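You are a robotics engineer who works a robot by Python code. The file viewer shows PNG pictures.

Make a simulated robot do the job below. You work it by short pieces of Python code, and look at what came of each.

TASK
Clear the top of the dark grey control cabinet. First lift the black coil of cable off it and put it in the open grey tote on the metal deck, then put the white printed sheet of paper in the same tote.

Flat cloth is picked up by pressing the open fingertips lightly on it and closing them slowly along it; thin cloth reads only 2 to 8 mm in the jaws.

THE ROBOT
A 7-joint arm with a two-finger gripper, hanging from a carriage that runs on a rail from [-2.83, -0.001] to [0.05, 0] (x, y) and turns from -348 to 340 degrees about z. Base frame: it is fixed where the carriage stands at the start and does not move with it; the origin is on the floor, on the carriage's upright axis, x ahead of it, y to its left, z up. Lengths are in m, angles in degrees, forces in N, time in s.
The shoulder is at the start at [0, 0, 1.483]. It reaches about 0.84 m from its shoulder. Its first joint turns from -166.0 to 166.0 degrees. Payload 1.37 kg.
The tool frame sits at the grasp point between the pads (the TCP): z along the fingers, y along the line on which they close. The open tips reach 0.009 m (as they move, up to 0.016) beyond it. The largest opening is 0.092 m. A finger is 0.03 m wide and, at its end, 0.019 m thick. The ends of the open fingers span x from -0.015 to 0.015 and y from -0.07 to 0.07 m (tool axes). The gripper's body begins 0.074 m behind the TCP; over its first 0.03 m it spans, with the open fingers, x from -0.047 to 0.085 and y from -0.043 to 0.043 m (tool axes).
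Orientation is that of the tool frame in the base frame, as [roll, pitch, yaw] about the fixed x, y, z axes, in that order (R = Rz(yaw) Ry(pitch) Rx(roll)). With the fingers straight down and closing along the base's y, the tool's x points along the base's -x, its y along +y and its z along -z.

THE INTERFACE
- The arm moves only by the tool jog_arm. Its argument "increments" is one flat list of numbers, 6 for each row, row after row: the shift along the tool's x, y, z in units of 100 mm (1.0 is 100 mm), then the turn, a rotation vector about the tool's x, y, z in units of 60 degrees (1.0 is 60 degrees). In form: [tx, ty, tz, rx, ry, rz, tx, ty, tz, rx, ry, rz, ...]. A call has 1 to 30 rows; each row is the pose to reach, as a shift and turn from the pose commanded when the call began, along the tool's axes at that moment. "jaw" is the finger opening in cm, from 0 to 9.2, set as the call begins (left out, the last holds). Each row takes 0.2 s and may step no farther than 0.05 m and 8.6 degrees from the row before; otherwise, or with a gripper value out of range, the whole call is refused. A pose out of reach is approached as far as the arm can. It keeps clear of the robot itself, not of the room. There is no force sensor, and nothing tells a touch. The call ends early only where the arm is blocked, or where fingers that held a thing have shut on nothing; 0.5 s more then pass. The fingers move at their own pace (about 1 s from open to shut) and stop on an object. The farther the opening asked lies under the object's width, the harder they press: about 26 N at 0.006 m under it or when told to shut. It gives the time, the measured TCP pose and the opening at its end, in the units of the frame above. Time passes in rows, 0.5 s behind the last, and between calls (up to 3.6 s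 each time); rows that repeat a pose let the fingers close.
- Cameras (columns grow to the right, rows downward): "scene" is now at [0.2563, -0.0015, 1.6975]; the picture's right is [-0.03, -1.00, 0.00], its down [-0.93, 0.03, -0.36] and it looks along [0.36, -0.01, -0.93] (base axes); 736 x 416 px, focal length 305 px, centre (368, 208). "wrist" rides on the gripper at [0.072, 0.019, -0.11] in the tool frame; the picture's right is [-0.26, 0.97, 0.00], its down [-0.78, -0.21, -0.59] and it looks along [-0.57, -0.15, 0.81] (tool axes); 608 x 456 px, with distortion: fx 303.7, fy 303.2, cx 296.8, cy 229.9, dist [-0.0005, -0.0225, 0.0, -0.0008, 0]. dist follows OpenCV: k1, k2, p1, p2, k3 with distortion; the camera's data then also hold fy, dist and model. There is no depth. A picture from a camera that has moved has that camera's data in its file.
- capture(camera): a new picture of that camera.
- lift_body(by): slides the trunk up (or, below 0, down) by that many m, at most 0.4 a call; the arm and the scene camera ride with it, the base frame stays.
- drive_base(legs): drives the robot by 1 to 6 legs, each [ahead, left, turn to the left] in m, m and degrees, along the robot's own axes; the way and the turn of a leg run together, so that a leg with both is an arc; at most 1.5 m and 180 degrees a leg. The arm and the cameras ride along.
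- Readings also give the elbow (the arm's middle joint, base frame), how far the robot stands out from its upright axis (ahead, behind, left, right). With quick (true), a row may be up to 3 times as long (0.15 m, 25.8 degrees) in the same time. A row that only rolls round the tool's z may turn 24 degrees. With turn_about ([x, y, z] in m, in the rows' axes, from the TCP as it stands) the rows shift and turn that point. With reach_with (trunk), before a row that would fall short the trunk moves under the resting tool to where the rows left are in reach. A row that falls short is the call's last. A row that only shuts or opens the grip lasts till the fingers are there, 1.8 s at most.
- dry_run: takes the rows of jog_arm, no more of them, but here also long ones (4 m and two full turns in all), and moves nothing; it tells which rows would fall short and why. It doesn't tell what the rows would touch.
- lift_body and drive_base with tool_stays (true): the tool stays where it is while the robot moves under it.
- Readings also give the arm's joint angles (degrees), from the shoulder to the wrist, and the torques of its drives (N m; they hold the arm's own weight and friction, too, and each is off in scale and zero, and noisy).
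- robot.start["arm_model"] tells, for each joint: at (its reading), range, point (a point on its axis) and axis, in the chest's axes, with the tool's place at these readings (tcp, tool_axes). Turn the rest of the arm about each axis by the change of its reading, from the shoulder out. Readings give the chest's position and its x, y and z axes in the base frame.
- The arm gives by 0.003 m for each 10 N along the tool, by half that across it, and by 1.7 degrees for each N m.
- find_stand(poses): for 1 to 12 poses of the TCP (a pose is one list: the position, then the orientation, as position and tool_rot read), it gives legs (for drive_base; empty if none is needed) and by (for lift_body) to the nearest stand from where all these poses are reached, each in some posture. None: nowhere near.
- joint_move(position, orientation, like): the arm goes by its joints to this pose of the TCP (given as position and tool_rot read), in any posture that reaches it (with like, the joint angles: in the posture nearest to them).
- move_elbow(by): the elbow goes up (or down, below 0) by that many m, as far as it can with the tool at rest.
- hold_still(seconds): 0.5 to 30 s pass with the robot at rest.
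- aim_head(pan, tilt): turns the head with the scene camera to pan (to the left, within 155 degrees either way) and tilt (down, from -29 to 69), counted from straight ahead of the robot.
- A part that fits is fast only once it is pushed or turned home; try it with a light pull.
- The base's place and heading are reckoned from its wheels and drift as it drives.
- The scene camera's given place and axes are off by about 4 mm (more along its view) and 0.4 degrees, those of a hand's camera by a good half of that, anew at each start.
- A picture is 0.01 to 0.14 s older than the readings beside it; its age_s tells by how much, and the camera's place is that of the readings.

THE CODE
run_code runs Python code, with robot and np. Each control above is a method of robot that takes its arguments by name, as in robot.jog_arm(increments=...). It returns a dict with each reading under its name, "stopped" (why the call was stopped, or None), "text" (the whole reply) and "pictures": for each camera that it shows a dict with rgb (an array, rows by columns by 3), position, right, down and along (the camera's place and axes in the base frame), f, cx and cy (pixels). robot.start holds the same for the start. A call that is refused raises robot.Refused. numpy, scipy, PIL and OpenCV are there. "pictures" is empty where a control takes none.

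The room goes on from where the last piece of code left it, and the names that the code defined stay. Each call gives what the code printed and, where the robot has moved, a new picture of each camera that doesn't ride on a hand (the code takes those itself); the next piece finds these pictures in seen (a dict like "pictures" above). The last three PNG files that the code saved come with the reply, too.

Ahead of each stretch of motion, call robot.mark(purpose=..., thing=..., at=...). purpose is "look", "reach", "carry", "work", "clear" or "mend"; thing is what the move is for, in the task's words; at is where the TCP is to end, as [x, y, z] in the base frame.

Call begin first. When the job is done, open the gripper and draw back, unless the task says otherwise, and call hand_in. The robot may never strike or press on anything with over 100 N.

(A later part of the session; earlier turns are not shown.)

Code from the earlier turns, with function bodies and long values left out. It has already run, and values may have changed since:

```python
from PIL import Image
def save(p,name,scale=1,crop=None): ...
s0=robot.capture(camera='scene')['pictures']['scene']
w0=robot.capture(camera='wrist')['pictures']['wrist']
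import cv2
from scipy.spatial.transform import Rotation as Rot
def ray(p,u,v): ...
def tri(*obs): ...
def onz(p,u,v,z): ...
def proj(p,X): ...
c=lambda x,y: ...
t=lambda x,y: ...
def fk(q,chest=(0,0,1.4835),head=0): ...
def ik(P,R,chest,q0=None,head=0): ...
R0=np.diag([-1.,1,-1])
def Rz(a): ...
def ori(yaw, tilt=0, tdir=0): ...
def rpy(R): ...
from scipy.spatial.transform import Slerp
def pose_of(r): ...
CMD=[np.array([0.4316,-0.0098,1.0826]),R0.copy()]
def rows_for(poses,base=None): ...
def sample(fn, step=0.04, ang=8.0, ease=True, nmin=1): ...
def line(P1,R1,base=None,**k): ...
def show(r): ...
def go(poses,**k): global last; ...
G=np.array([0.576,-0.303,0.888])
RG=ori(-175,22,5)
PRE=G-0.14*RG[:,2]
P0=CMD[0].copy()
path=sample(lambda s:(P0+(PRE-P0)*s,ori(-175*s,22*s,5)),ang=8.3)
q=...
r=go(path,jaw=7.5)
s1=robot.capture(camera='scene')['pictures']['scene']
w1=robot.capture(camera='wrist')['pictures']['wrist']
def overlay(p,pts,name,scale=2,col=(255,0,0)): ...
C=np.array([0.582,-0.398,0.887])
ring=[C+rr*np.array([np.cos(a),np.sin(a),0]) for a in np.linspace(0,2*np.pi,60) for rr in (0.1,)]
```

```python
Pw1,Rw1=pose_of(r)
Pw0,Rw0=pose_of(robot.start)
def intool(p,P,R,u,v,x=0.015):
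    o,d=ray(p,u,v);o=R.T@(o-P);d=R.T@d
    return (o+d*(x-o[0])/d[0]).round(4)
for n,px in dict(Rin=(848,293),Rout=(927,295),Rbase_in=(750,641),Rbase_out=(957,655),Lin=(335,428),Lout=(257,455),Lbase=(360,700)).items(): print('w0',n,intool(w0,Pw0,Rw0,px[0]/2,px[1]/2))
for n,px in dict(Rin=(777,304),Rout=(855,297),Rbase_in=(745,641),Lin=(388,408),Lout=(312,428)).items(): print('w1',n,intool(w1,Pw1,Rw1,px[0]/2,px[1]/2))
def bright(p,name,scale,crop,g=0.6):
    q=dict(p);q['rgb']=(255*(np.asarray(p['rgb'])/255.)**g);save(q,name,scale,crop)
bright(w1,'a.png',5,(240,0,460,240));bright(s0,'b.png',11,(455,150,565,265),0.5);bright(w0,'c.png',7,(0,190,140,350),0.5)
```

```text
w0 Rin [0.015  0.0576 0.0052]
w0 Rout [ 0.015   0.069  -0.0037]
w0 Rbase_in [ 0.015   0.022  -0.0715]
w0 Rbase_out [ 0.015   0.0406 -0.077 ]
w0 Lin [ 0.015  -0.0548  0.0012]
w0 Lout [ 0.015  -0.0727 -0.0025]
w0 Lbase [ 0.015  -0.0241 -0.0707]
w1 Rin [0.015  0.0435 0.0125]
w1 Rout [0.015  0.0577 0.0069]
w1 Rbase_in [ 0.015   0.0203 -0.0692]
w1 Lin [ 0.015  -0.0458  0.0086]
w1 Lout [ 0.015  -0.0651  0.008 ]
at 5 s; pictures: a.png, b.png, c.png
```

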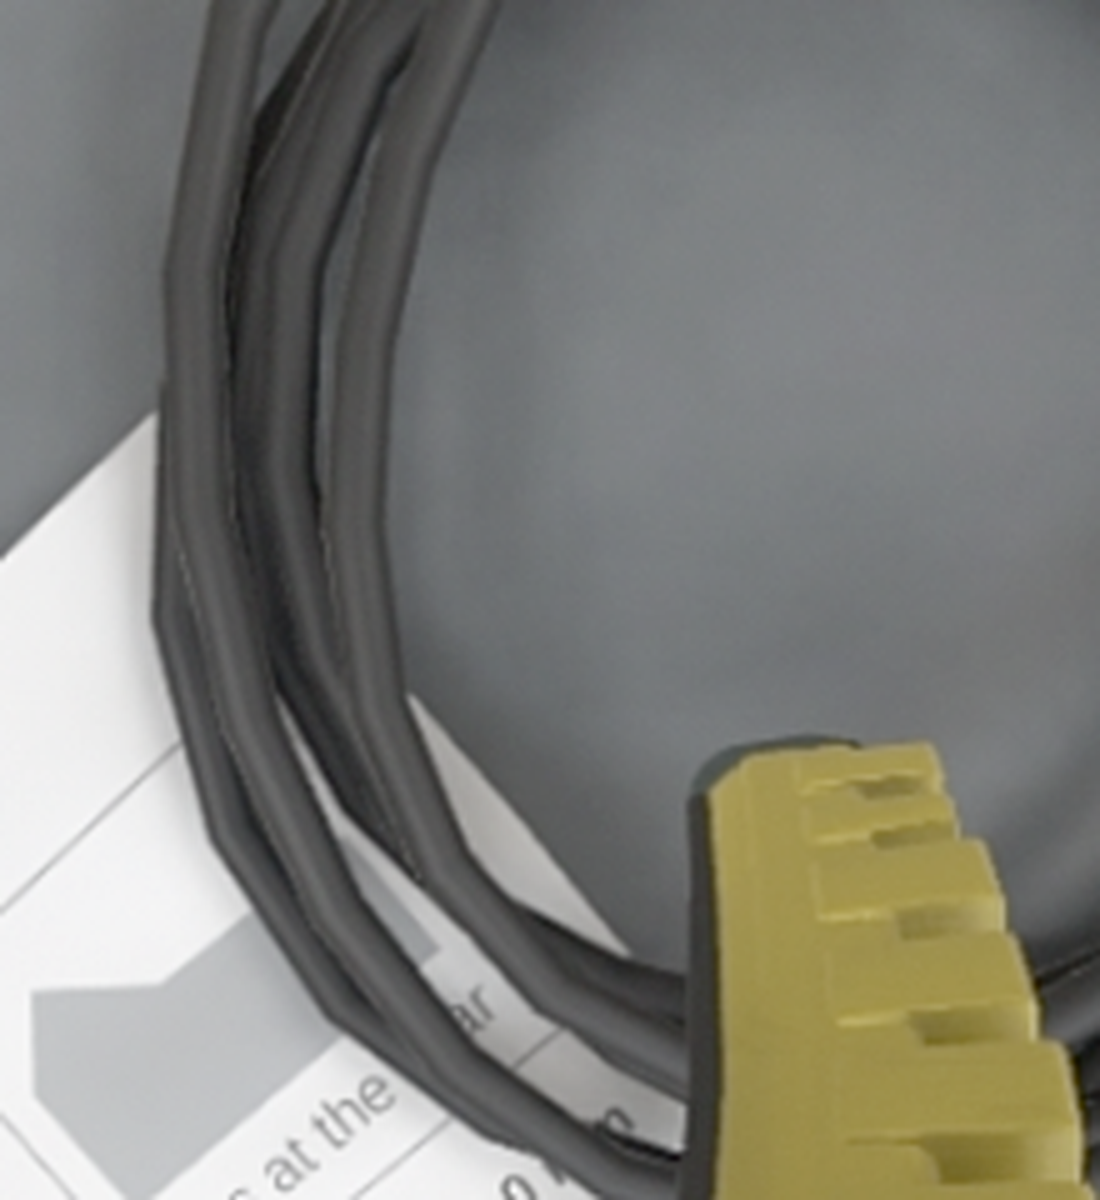

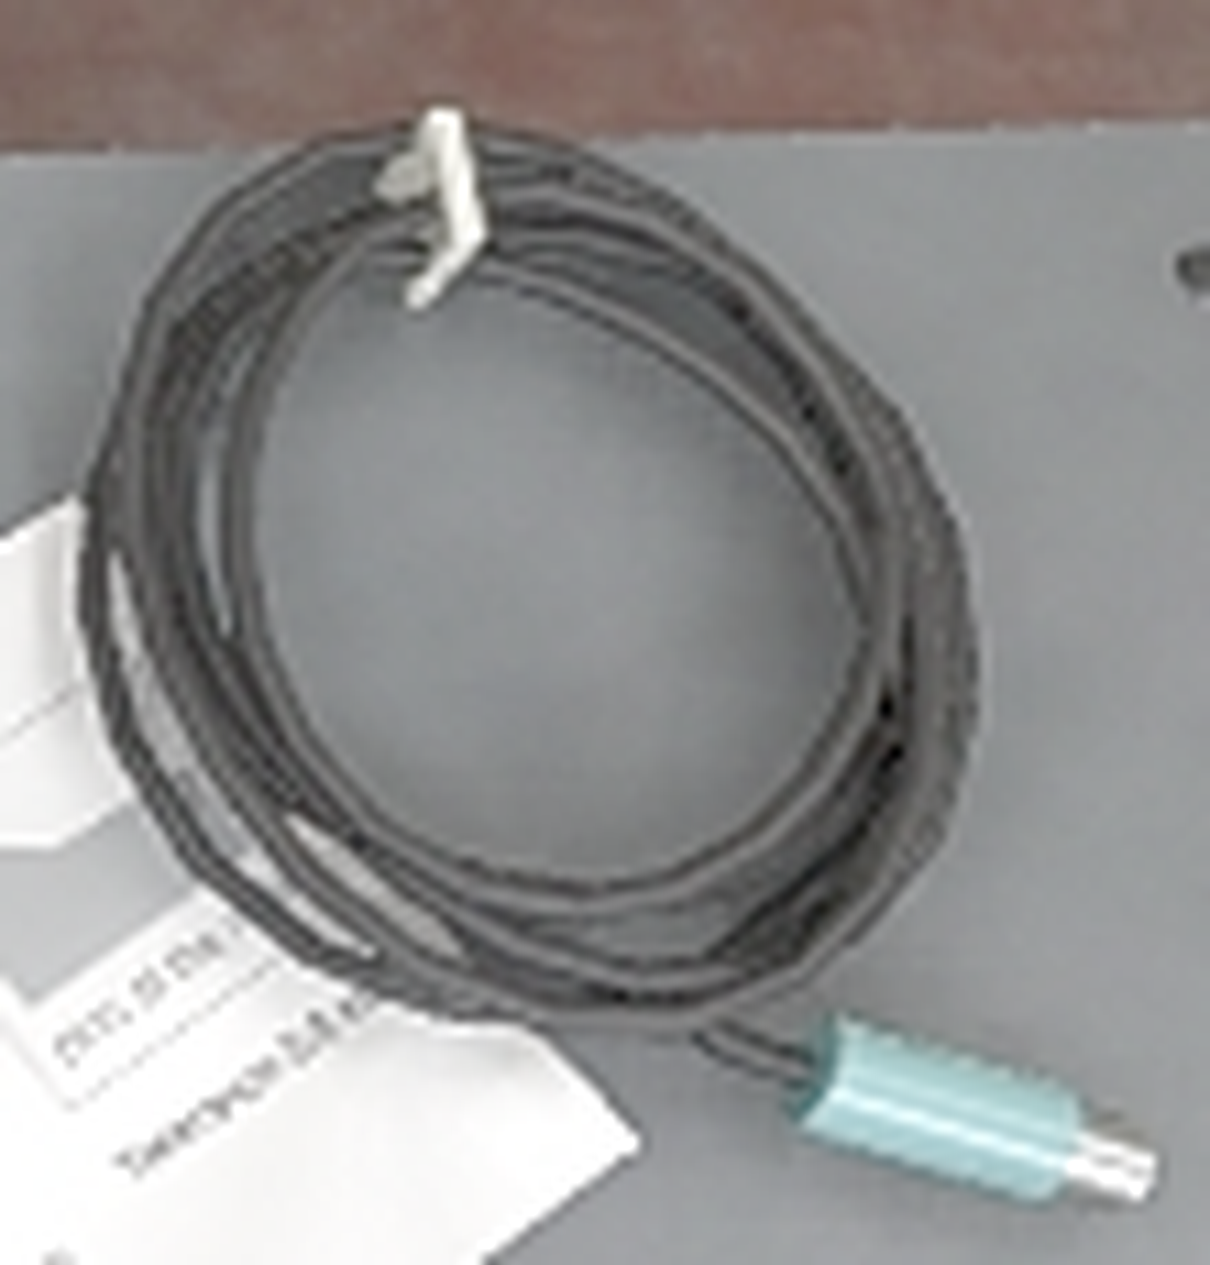

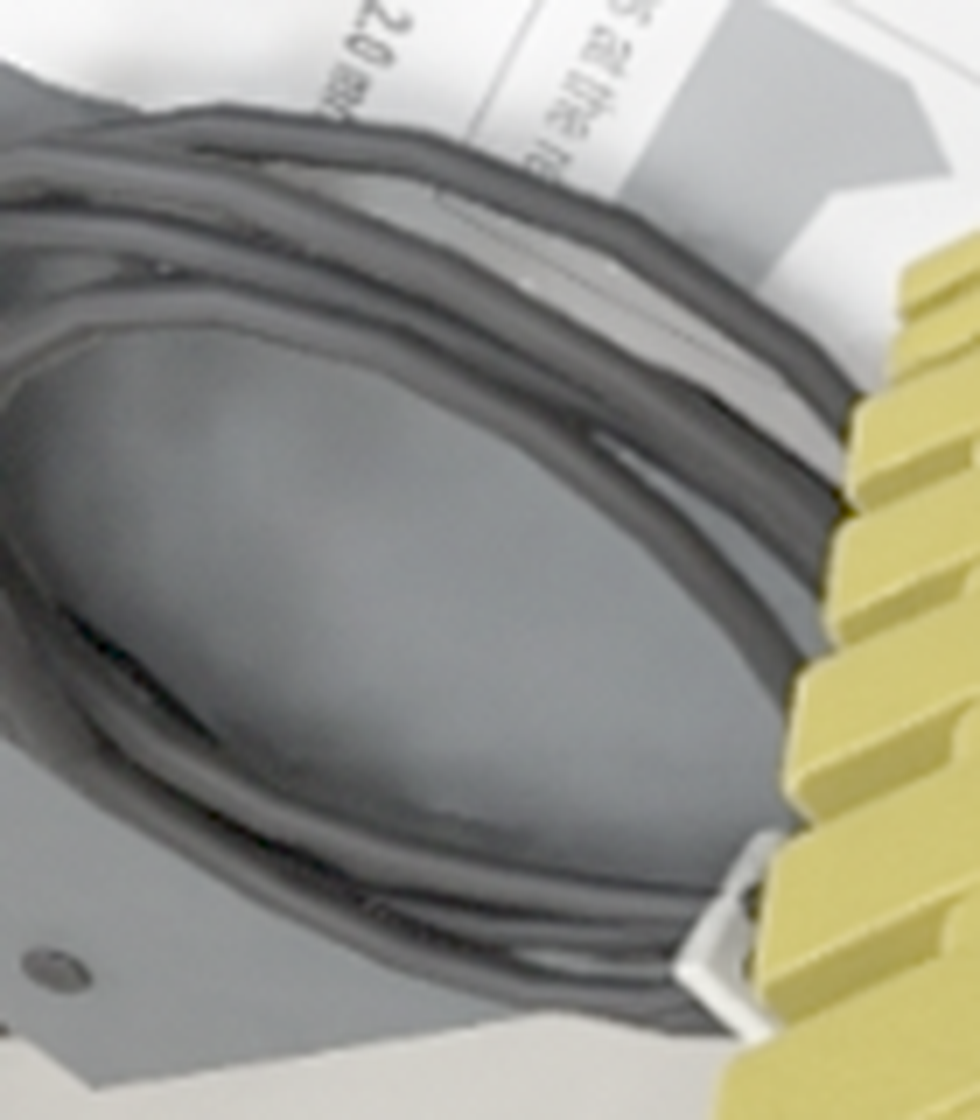

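```python
print('tie top',tri((w0,680/7,190+968/7),(s0,455+478/11,150+237/11)))
G=np.array([0.577,-0.303,0.889]);RG=ori(-175,20,5)
robot.mark(purpose='reach',thing='black coil of cable',at=G.tolist())
r=robot.lift_body(by=-0.27,tool_stays=True);show(r)
s2=robot.capture(camera='scene')['pictures']['scene']
w2=robot.capture(camera='wrist')['pictures']['wrist']
print(CMD[0])
print(robot.dry_run(increments=rows_for(line(G,RG,step=0.03)))['text'])
save(w2,'w2.png',2);save(s2,'s2t.png',5,(230,220,430,416))
```

```text
tie top (array([ 0.6674, -0.3954,  0.9043]), [0.0015, 0.0015])
{'stopped': None, 'clock': 9.7, 'position': [0.5238, -0.3084, 1.0183], 'tool_rot': [179.9, -22.0, 5.1], 'gripper_width': 0.0752, 'joint angles': [29.4, 52.1, 12.0, 63.7, 12.9, -108.9, 151.8], 'joint torques': [0.59, 19.88, 12.31, 7.21, -0.62, 0.26, 0.02], 'elbow': [0.2423, -0.1361, 1.0858], 'chest position': [-0.0012, 0.0009, 1.2167], 'trunk travel left (down, up)': [-0.252, 0.408]}
[ 0.52375465 -0.30757088  1.01780574]
every row is in reach
at 10 s; pictures: scene, w2.png, s2t.png
```

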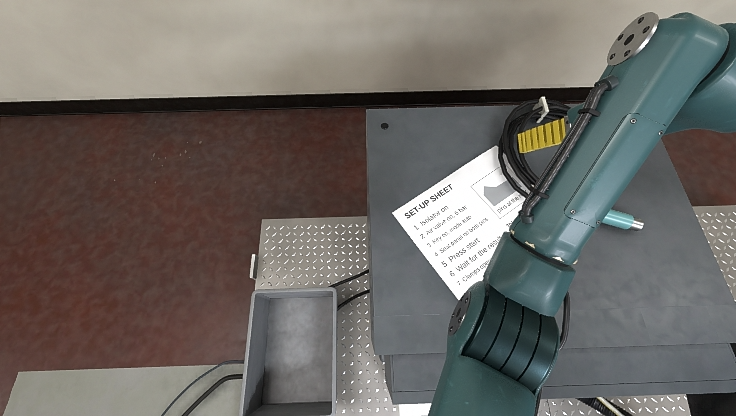

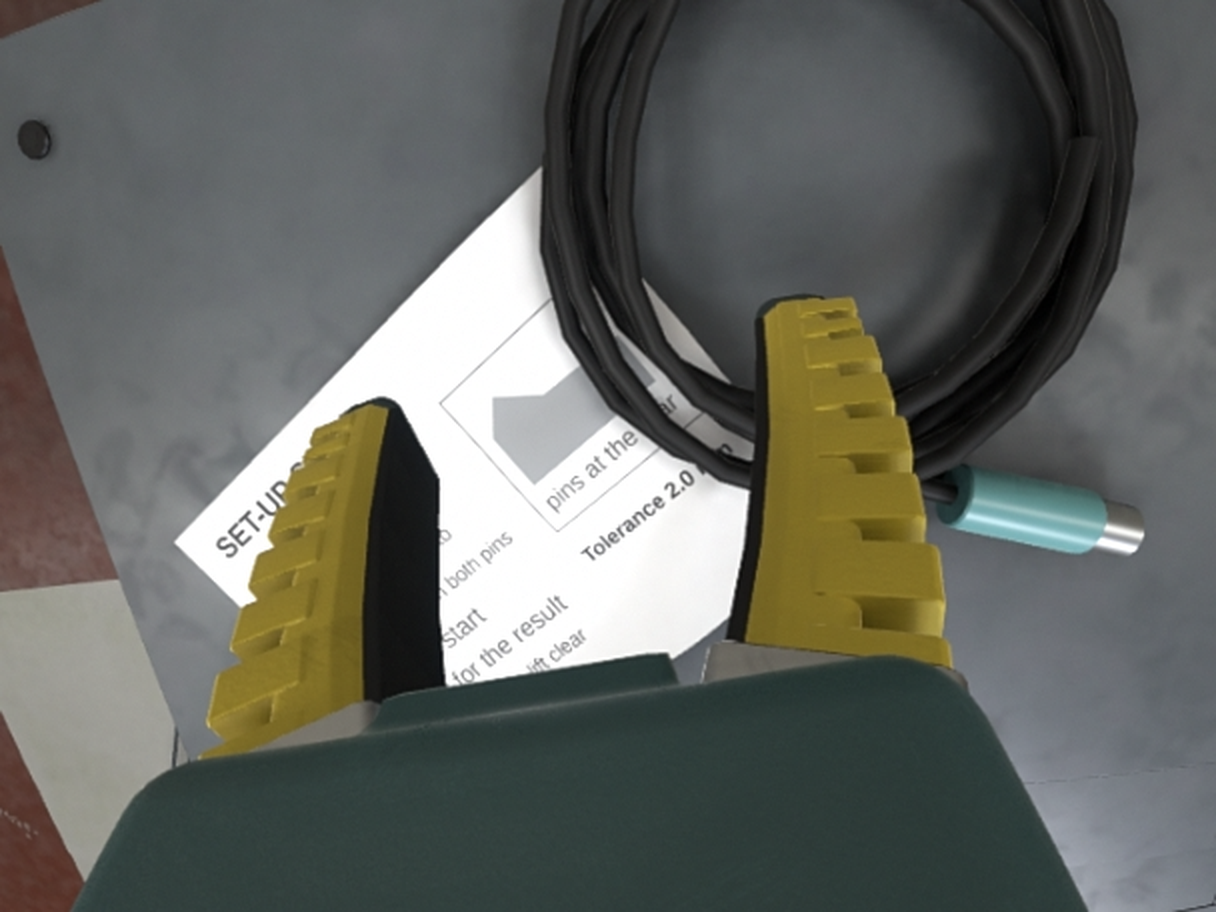

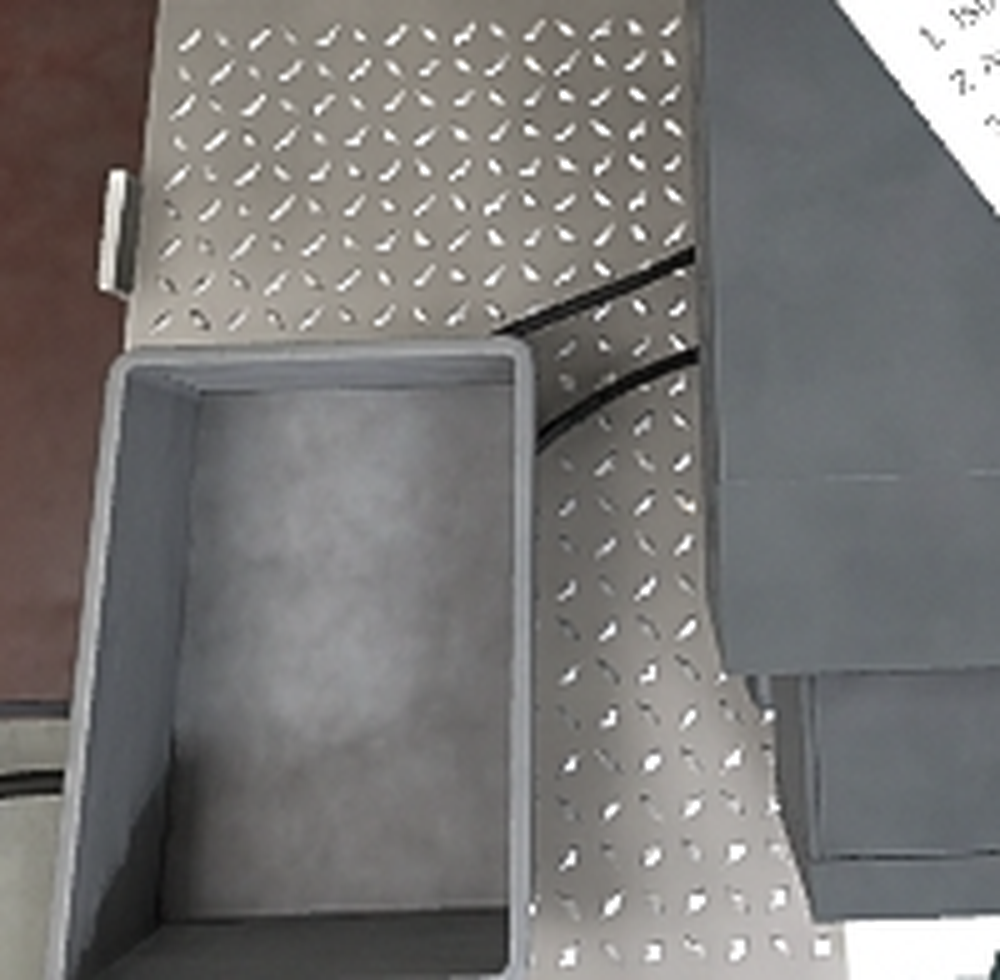

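```python
CMD[0]=np.array([0.5236,-0.3081,1.018])
r=go(line(G,RG,step=0.028))
w3=robot.capture(camera='wrist')['pictures']['wrist']
bright(w3,'w3.png',2,None,0.8)
t2=lambda x,y:(230+x/5,220+y/5)
print('rim FL in',tri((s1,*t(133,399)),(s2,*t2(124,366))))
print('rim FR in',tri((s1,*t(449,391)),(s2,*t2(516,354))))
print('floor NL',tri((s1,*t(160,849)),(s2,*t2(162,921))))
print('floor FL',tri((s1,*t(190,420)),(s2,*t2(199,395))))
print('deck',tri((s1,*t(141,81)),(s2,262,219)))
for z in (0.31,0.33):
    print([onz(s1,*t(*px),z) for px in [(133,399),(449,391),(446,894),(96,898)]])
    print([onz(s2,*t2(*px),z) for px in [(124,366),(516,354),(509,974)]])
```

```text
{'stopped': None, 'clock': 11.4, 'position': [0.5749, -0.3034, 0.8892], 'tool_rot': [179.7, -20.0, 5.1], 'gripper_width': 0.0752, 'joint angles': [25.9, 61.9, -2.3, 40.1, 10.1, -82.4, 149.1], 'joint torques': [0.48, 20.63, 13.09, 8.15, -0.81, 0.36, 0.02], 'elbow': [0.2615, -0.1273, 1.0964], 'chest position': [-0.0013, 0.0009, 1.2168], 'trunk travel left (down, up)': [-0.252, 0.408]}
rim FL in (array([0.3718, 0.3812, 0.3582]), [0.0004, 0.0004])
rim FR in (array([0.3679, 0.1105, 0.3994]), [0.0009, 0.0009])
floor NL (array([0.0071, 0.3832, 0.1598]), [0.0001, 0.0001])
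floor FL (array([0.3578, 0.3485, 0.2926]), [0.0002, 0.0002])
deck (array([0.7073, 0.4528, 0.1665]), [0.0014, 0.0014])
[array([0.3756, 0.3951, 0.31  ]), array([0.3749, 0.1189, 0.31  ]), array([-0.0055,  0.1187,  0.31  ]), array([-0.0008,  0.3933,  0.31  ])]
[array([0.3774, 0.3983, 0.31  ]), array([0.3782, 0.1195, 0.31  ]), array([0.0023, 0.1184, 0.31  ])]
[array([0.3739, 0.3894, 0.33  ]), array([0.3732, 0.1171, 0.33  ]), array([-0.0017,  0.1169,  0.33  ]), array([0.0029, 0.3876, 0.33  ])]
[array([0.3752, 0.3912, 0.33  ]), array([0.376 , 0.1173, 0.33  ]), array([0.0069, 0.1163, 0.33  ])]
at 11 s; pictures: scene, w3.png
```

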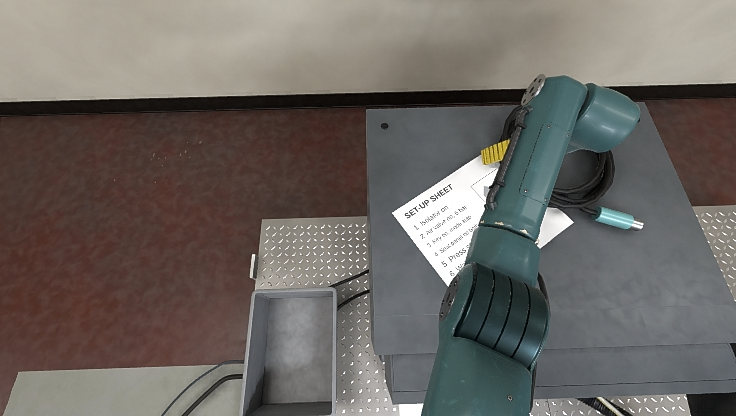

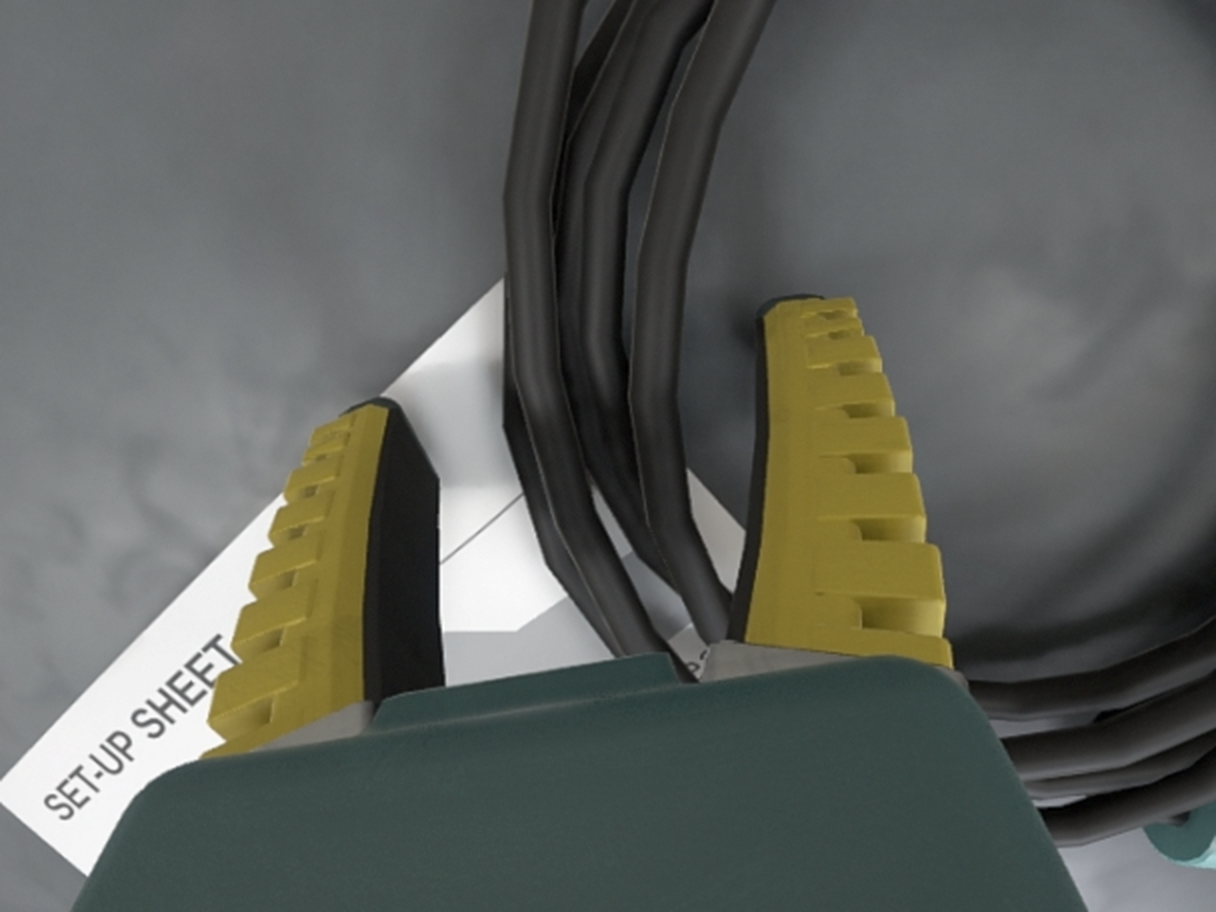

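```python
print(tri((w2,545/2,393/2),(w3,519/2,631/2)), tri((w2,541/2,168/2),(w3,503/2,279/2)))
r=go([tuple(CMD)],jaw=0)
w4=robot.capture(camera='wrist')['pictures']['wrist']
bright(w4,'w4.png',2,None,0.8)
```

```text
(array([ 0.5177, -0.2701,  0.8691]), [0.0001, 0.0001]) (array([ 0.6122, -0.2865,  0.8751]), [0.0002, 0.0002])
{'stopped': None, 'clock': 12.4, 'position': [0.5758, -0.3025, 0.8907], 'tool_rot': [179.7, -20.3, 4.9], 'gripper_width': 0.0287, 'joint angles': [25.9, 61.6, -2.1, 40.6, 10.1, -82.5, 149.5], 'joint torques': [0.99, 19.9, 11.85, 7.35, -0.76, 0.61, -0.03], 'elbow': [0.2598, -0.1257, 1.0937], 'chest position': [-0.0015, 0.0012, 1.2169], 'trunk travel left (down, up)': [-0.252, 0.408]}
at 13 s; pictures: scene, w4.png
```

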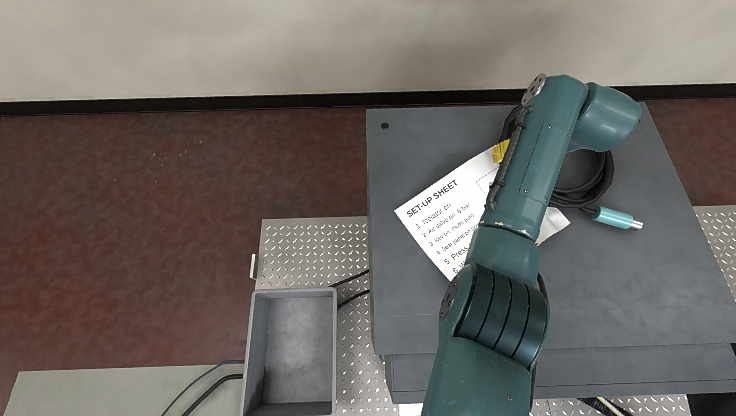

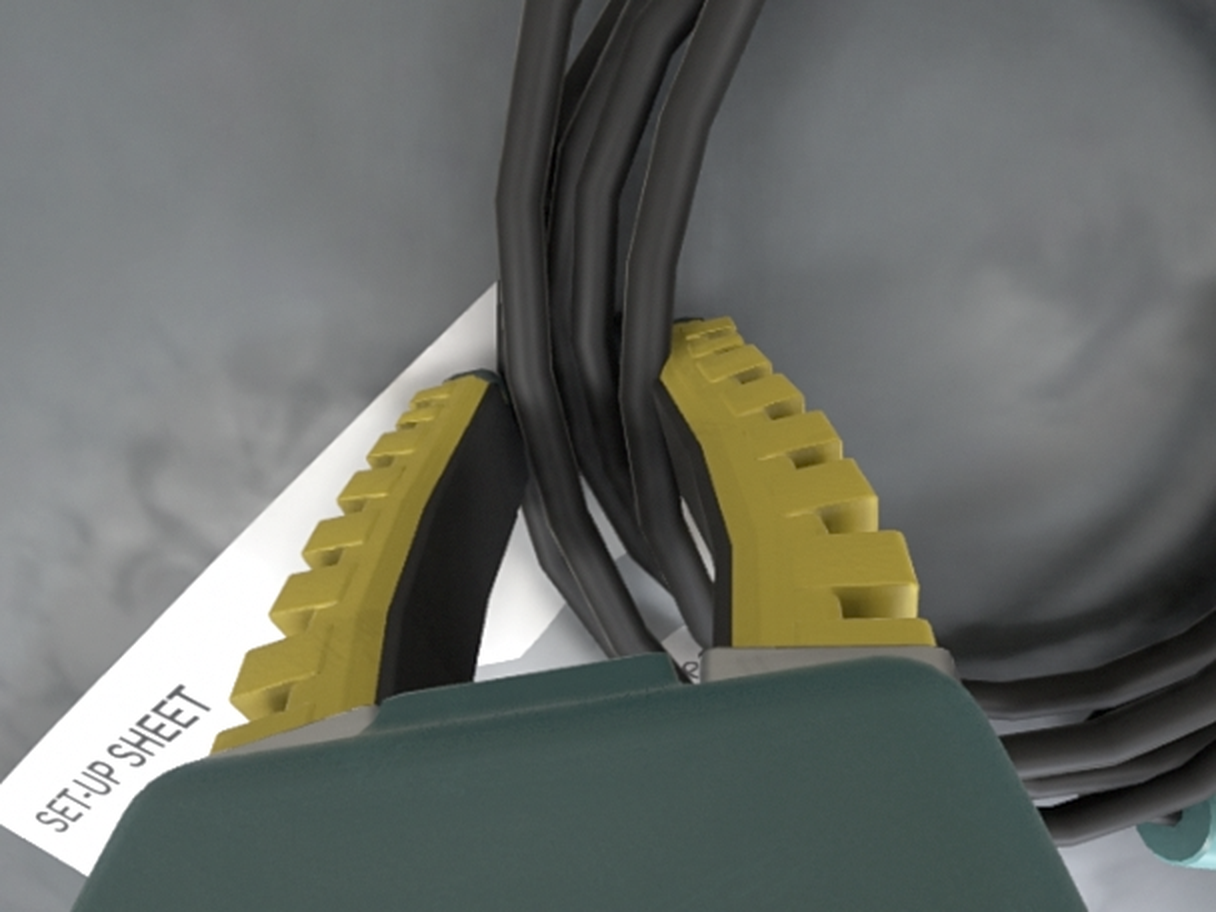

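```python
robot.mark(purpose='carry',thing='black coil of cable',at=[0.09,0.21,0.2])
r=go(line(G+[-0.012,0,0.09],RG,step=0.016))
w5=robot.capture(camera='wrist')['pictures']['wrist']
s5=robot.capture(camera='scene')['pictures']['scene']
bright(w5,'w5.png',2,None,0.8);bright(s5,'s5.png',3,(360,20,736,330),0.8)
```

```text
{'stopped': None, 'clock': 15.2, 'position': [0.5665, -0.3023, 0.9785], 'tool_rot': [179.9, -20.0, 5.0], 'gripper_width': 0.0291, 'joint angles': [26.4, 60.4, 6.0, 47.8, 10.2, -96.8, 151.4], 'joint torques': [0.78, 24.07, 15.95, 10.31, -1.3, 0.76, -0.18], 'elbow': [0.2636, -0.1287, 1.1114], 'chest position': [-0.0015, 0.0012, 1.2168], 'trunk travel left (down, up)': [-0.252, 0.408]}
at 15 s; pictures: scene, w5.png, s5.png
```

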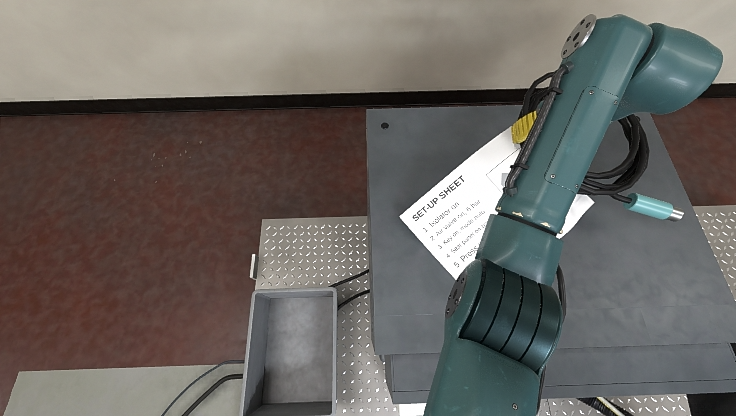

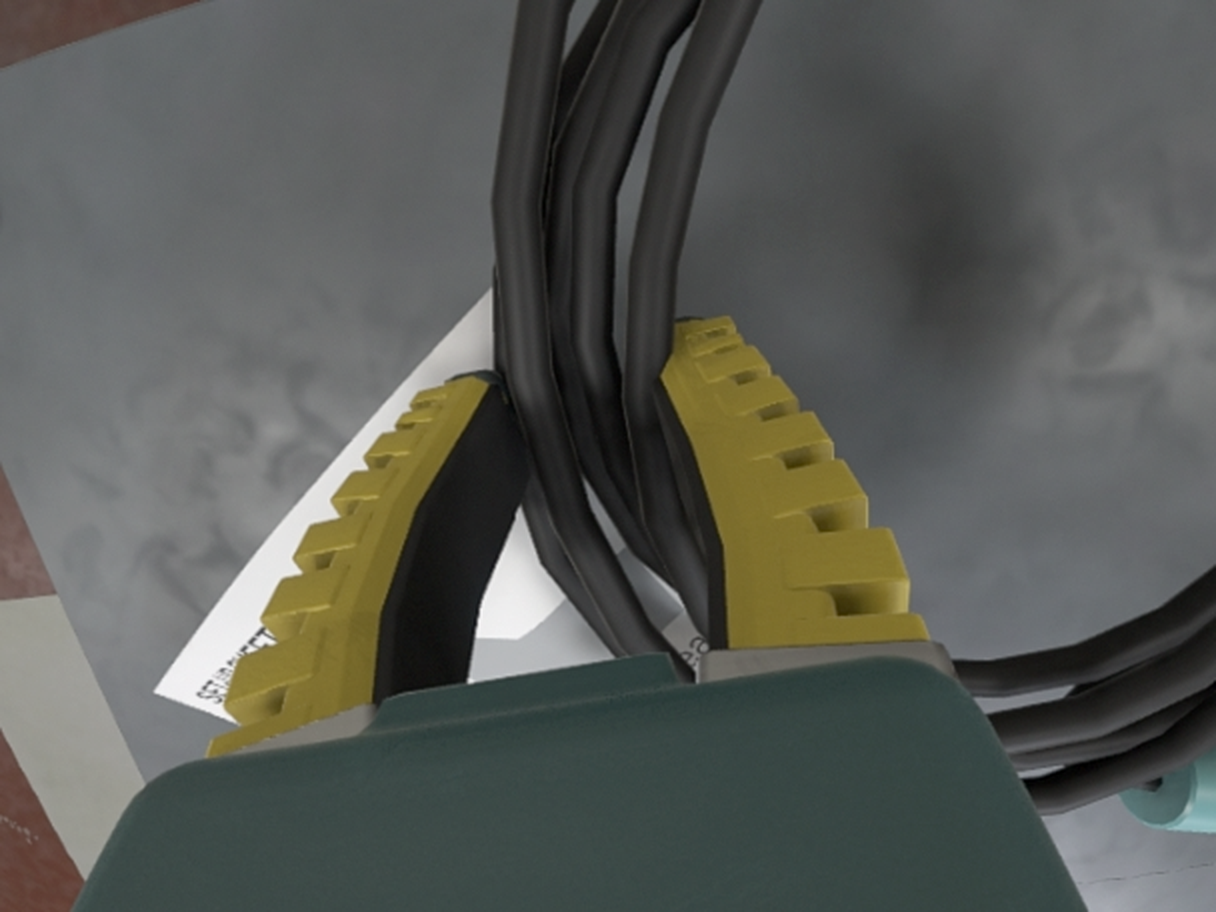

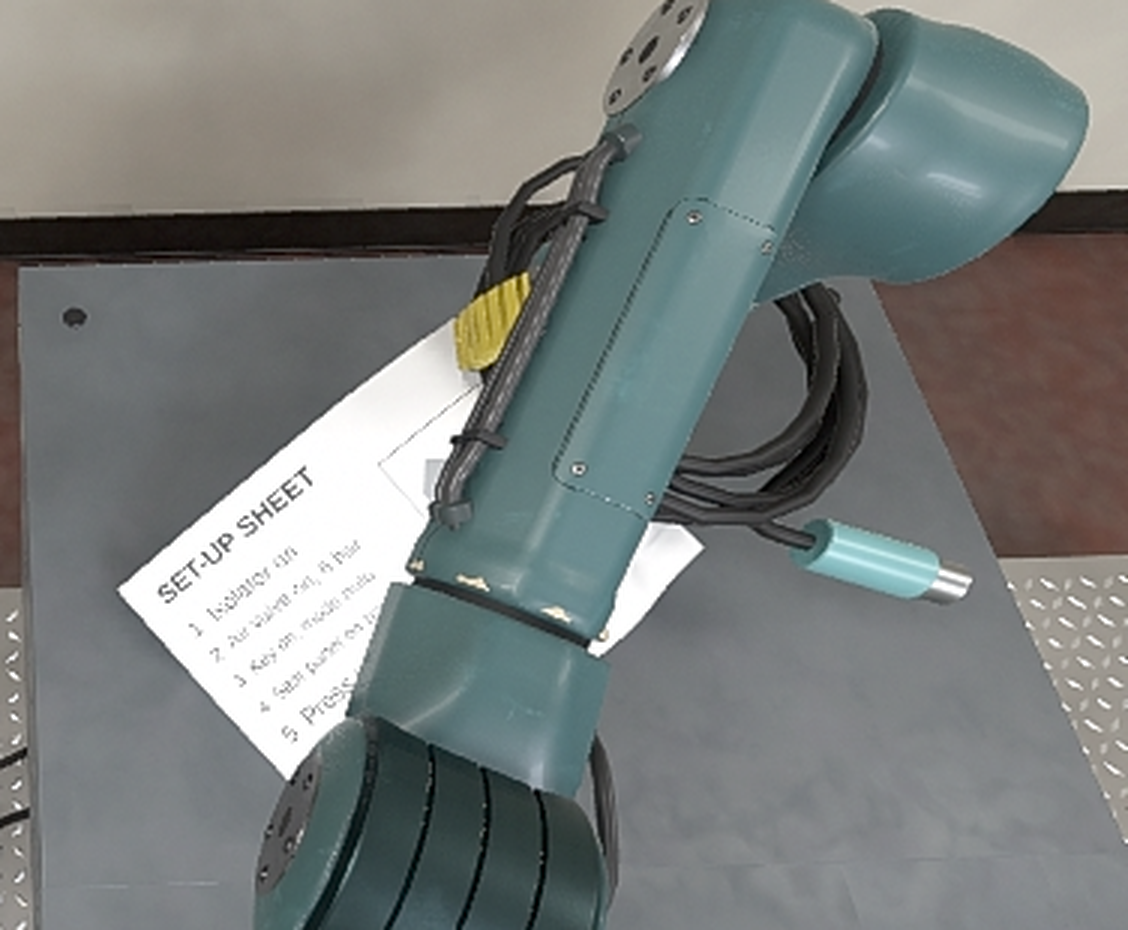

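```python
print('door',tri((s1,*t(672,790)),(s2,*t2(814,919))), 'top nl',tri((s1,*t(622,630)),(s2,*t2(731,674))))
print('plug tip',onz(s5,360+965/3,20+587/3,0.955),onz(s2,642.5,226,0.877))
SD=np.array([0.505,-0.300,0.8925]);RSD=ori(-145,20,35)
Pa=CMD[0].copy()
def sm(x): x=np.clip(x,0,1);return x*x*(3-2*x)
def f(s):
    h=np.sin(min(s/0.75,1)*np.pi/2)
    P=Pa+(SD-Pa)*np.array([h,h,s**1.5]);return P,ori(-175+30*h,20,5+30*h)
path=sample(f,step=0.014,ang=4)
print(len(path),robot.dry_run(increments=rows_for(path))['text'])
C2=SD+Rz(30)@np.array([0.582-0.5758,-0.398+0.3025,0]);print(C2)
G2=C2+0.097*np.array([np.cos(np.radians(82)),np.sin(np.radians(82)),0]);G2[2]=0.889
print(G2,ik(G2,ori(-188,15,-8),(0,0,1.2168),r['joint angles'])[:3])
```

```text
door (array([ 0.138 , -0.0385,  0.8535]), [0.0001, 0.0001]) top nl (array([ 0.2069, -0.0164,  0.8026]), [0.001, 0.001])
plug tip [ 0.4132 -0.5256  0.955 ] [ 0.4206 -0.5292  0.877 ]
12 every row is in reach
[ 0.55811936 -0.37960543  0.8925    ]
[ 0.57161915 -0.28354942  0.889     ] (array([ 22.2,  59.9,  -0.4,  41. ,   3.7, -85.9, 166. ]), 0.0, 0.0)
at 15 s; pictures: scene
```

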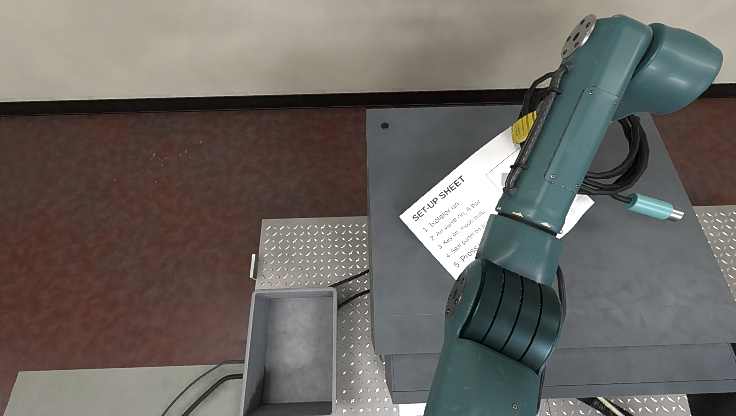

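```python
SD=np.array([0.505,-0.298,0.893]);RSD=ori(-140,20,40)
def f(s):
    h=np.sin(min(s/0.75,1)*np.pi/2)
    P=Pa+(SD-Pa)*np.array([h,h,s**1.5]);return P,ori(-175+35*h,20,5+35*h)
robot.mark(purpose='mend',thing='black coil of cable',at=SD.tolist())
r=go(sample(f,step=0.014,ang=4))
r=go([tuple(CMD)],jaw=7.5)
w6=robot.capture(camera='wrist')['pictures']['wrist']
s6=robot.capture(camera='scene')['pictures']['scene']
bright(w6,'w6.png',2,None,0.8);bright(s6,'s6.png',3,(360,80,736,416),0.8)
```

```text
{'stopped': None, 'clock': 18.3, 'position': [0.5062, -0.2983, 0.8923], 'tool_rot': [179.2, -19.7, 40.1], 'gripper_width': 0.0282, 'joint angles': [31.8, 49.8, 6.6, 52.6, 18.8, -101.4, 113.3], 'joint torques': [1.28, 20.36, 13.66, 8.72, -0.61, 0.51, 0.07], 'elbow': [0.2279, -0.1379, 1.0604], 'chest position': [-0.0014, 0.0012, 1.2169], 'trunk travel left (down, up)': [-0.252, 0.408]}
{'stopped': None, 'clock': 19.9, 'position': [0.506, -0.2982, 0.8916], 'tool_rot': [179.8, -20.1, 39.9], 'gripper_width': 0.0751, 'joint angles': [32.1, 50.1, 6.5, 52.1, 19.6, -101.4, 113.2], 'joint torques': [0.78, 19.39, 12.61, 7.94, -0.43, 0.07, -0.02], 'elbow': [0.2263, -0.1461, 1.0597], 'chest position': [-0.0012, 0.0009, 1.2169], 'trunk travel left (down, up)': [-0.252, 0.408]}
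at 20 s; pictures: scene, w6.png, s6.png
```

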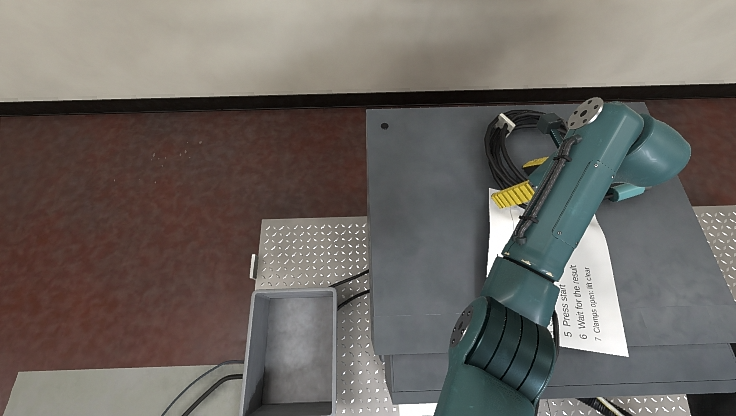

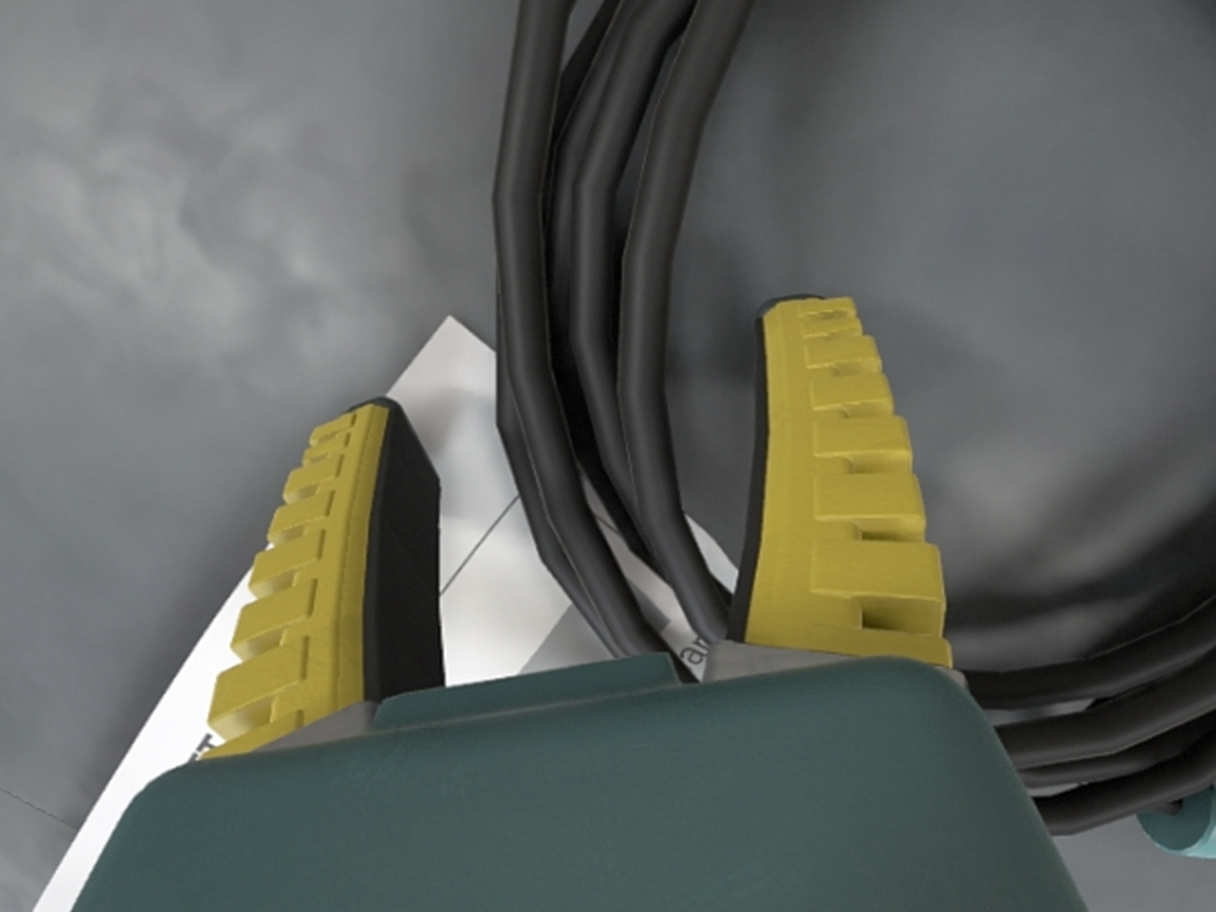

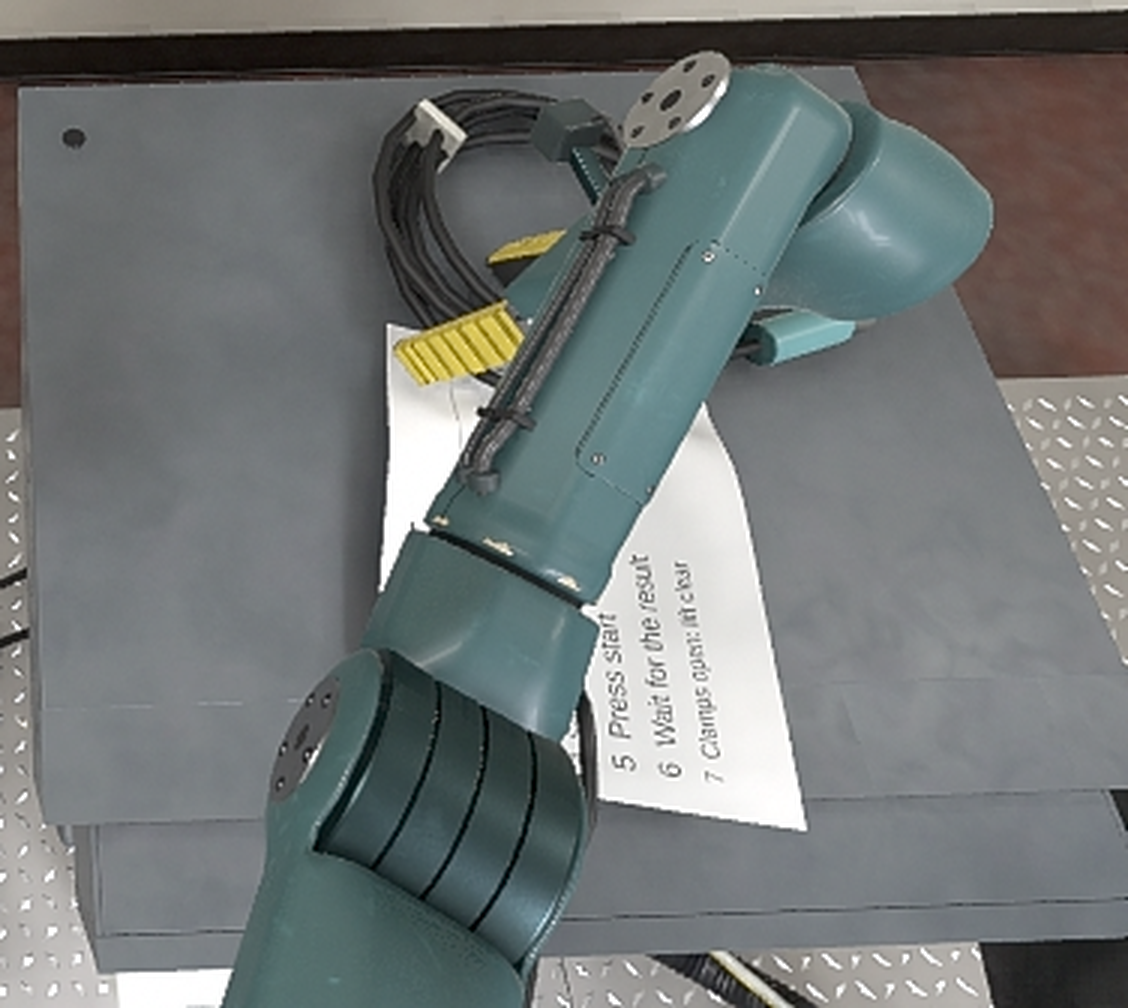

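```python
c6=lambda x,y:(360+x/3,80+y/3)
print('paper corner',tri((w6,225,158),(s6,*c6(387,324))),onz(w6,225,158,0.869))
print('BL',onz(s6,*c6(806,830),0.869))
C2=np.array([0.506,-0.2982,0.887])+Rz(35)@np.array([0.582-0.5758,-0.398+0.3025,0]);print(C2)
def rp(a,rr,z=0.887): return np.array([C2[0]+rr*np.cos(np.radians(a)),C2[1]+rr*np.sin(np.radians(a)),z])
print([onz(s6,*c6(*px),0.887) for px in [(378,235),(437,225),(372,185),(432,190)]])
pts=[rp(a,rr) for a in range(0,360,10) for rr in(0.08,0.117)]+[rp(90,rr) for rr in np.linspace(0.06,0.135,12)]
overlay(w6,pts,'o1.png');overlay(s6,pts,'o0.png',4)
Image.open('o0.png').crop((1800,380,2500,950)).resize((1400,1140)).save('o0.png')
```

```text
paper corner (array([ 0.5104, -0.2531,  0.8715]), [0.0001, 0.0001]) [ 0.5099 -0.2525  0.869 ]
BL [ 0.1979 -0.4336  0.869 ]
[ 0.56585529 -0.37287285  0.887     ]
[array([ 0.5701, -0.2513,  0.887 ]), array([ 0.5769, -0.293 ,  0.887 ]), array([ 0.61  , -0.2538,  0.887 ]), array([ 0.6049, -0.2948,  0.887 ])]
at 20 s; pictures: o1.png, o0.png
```

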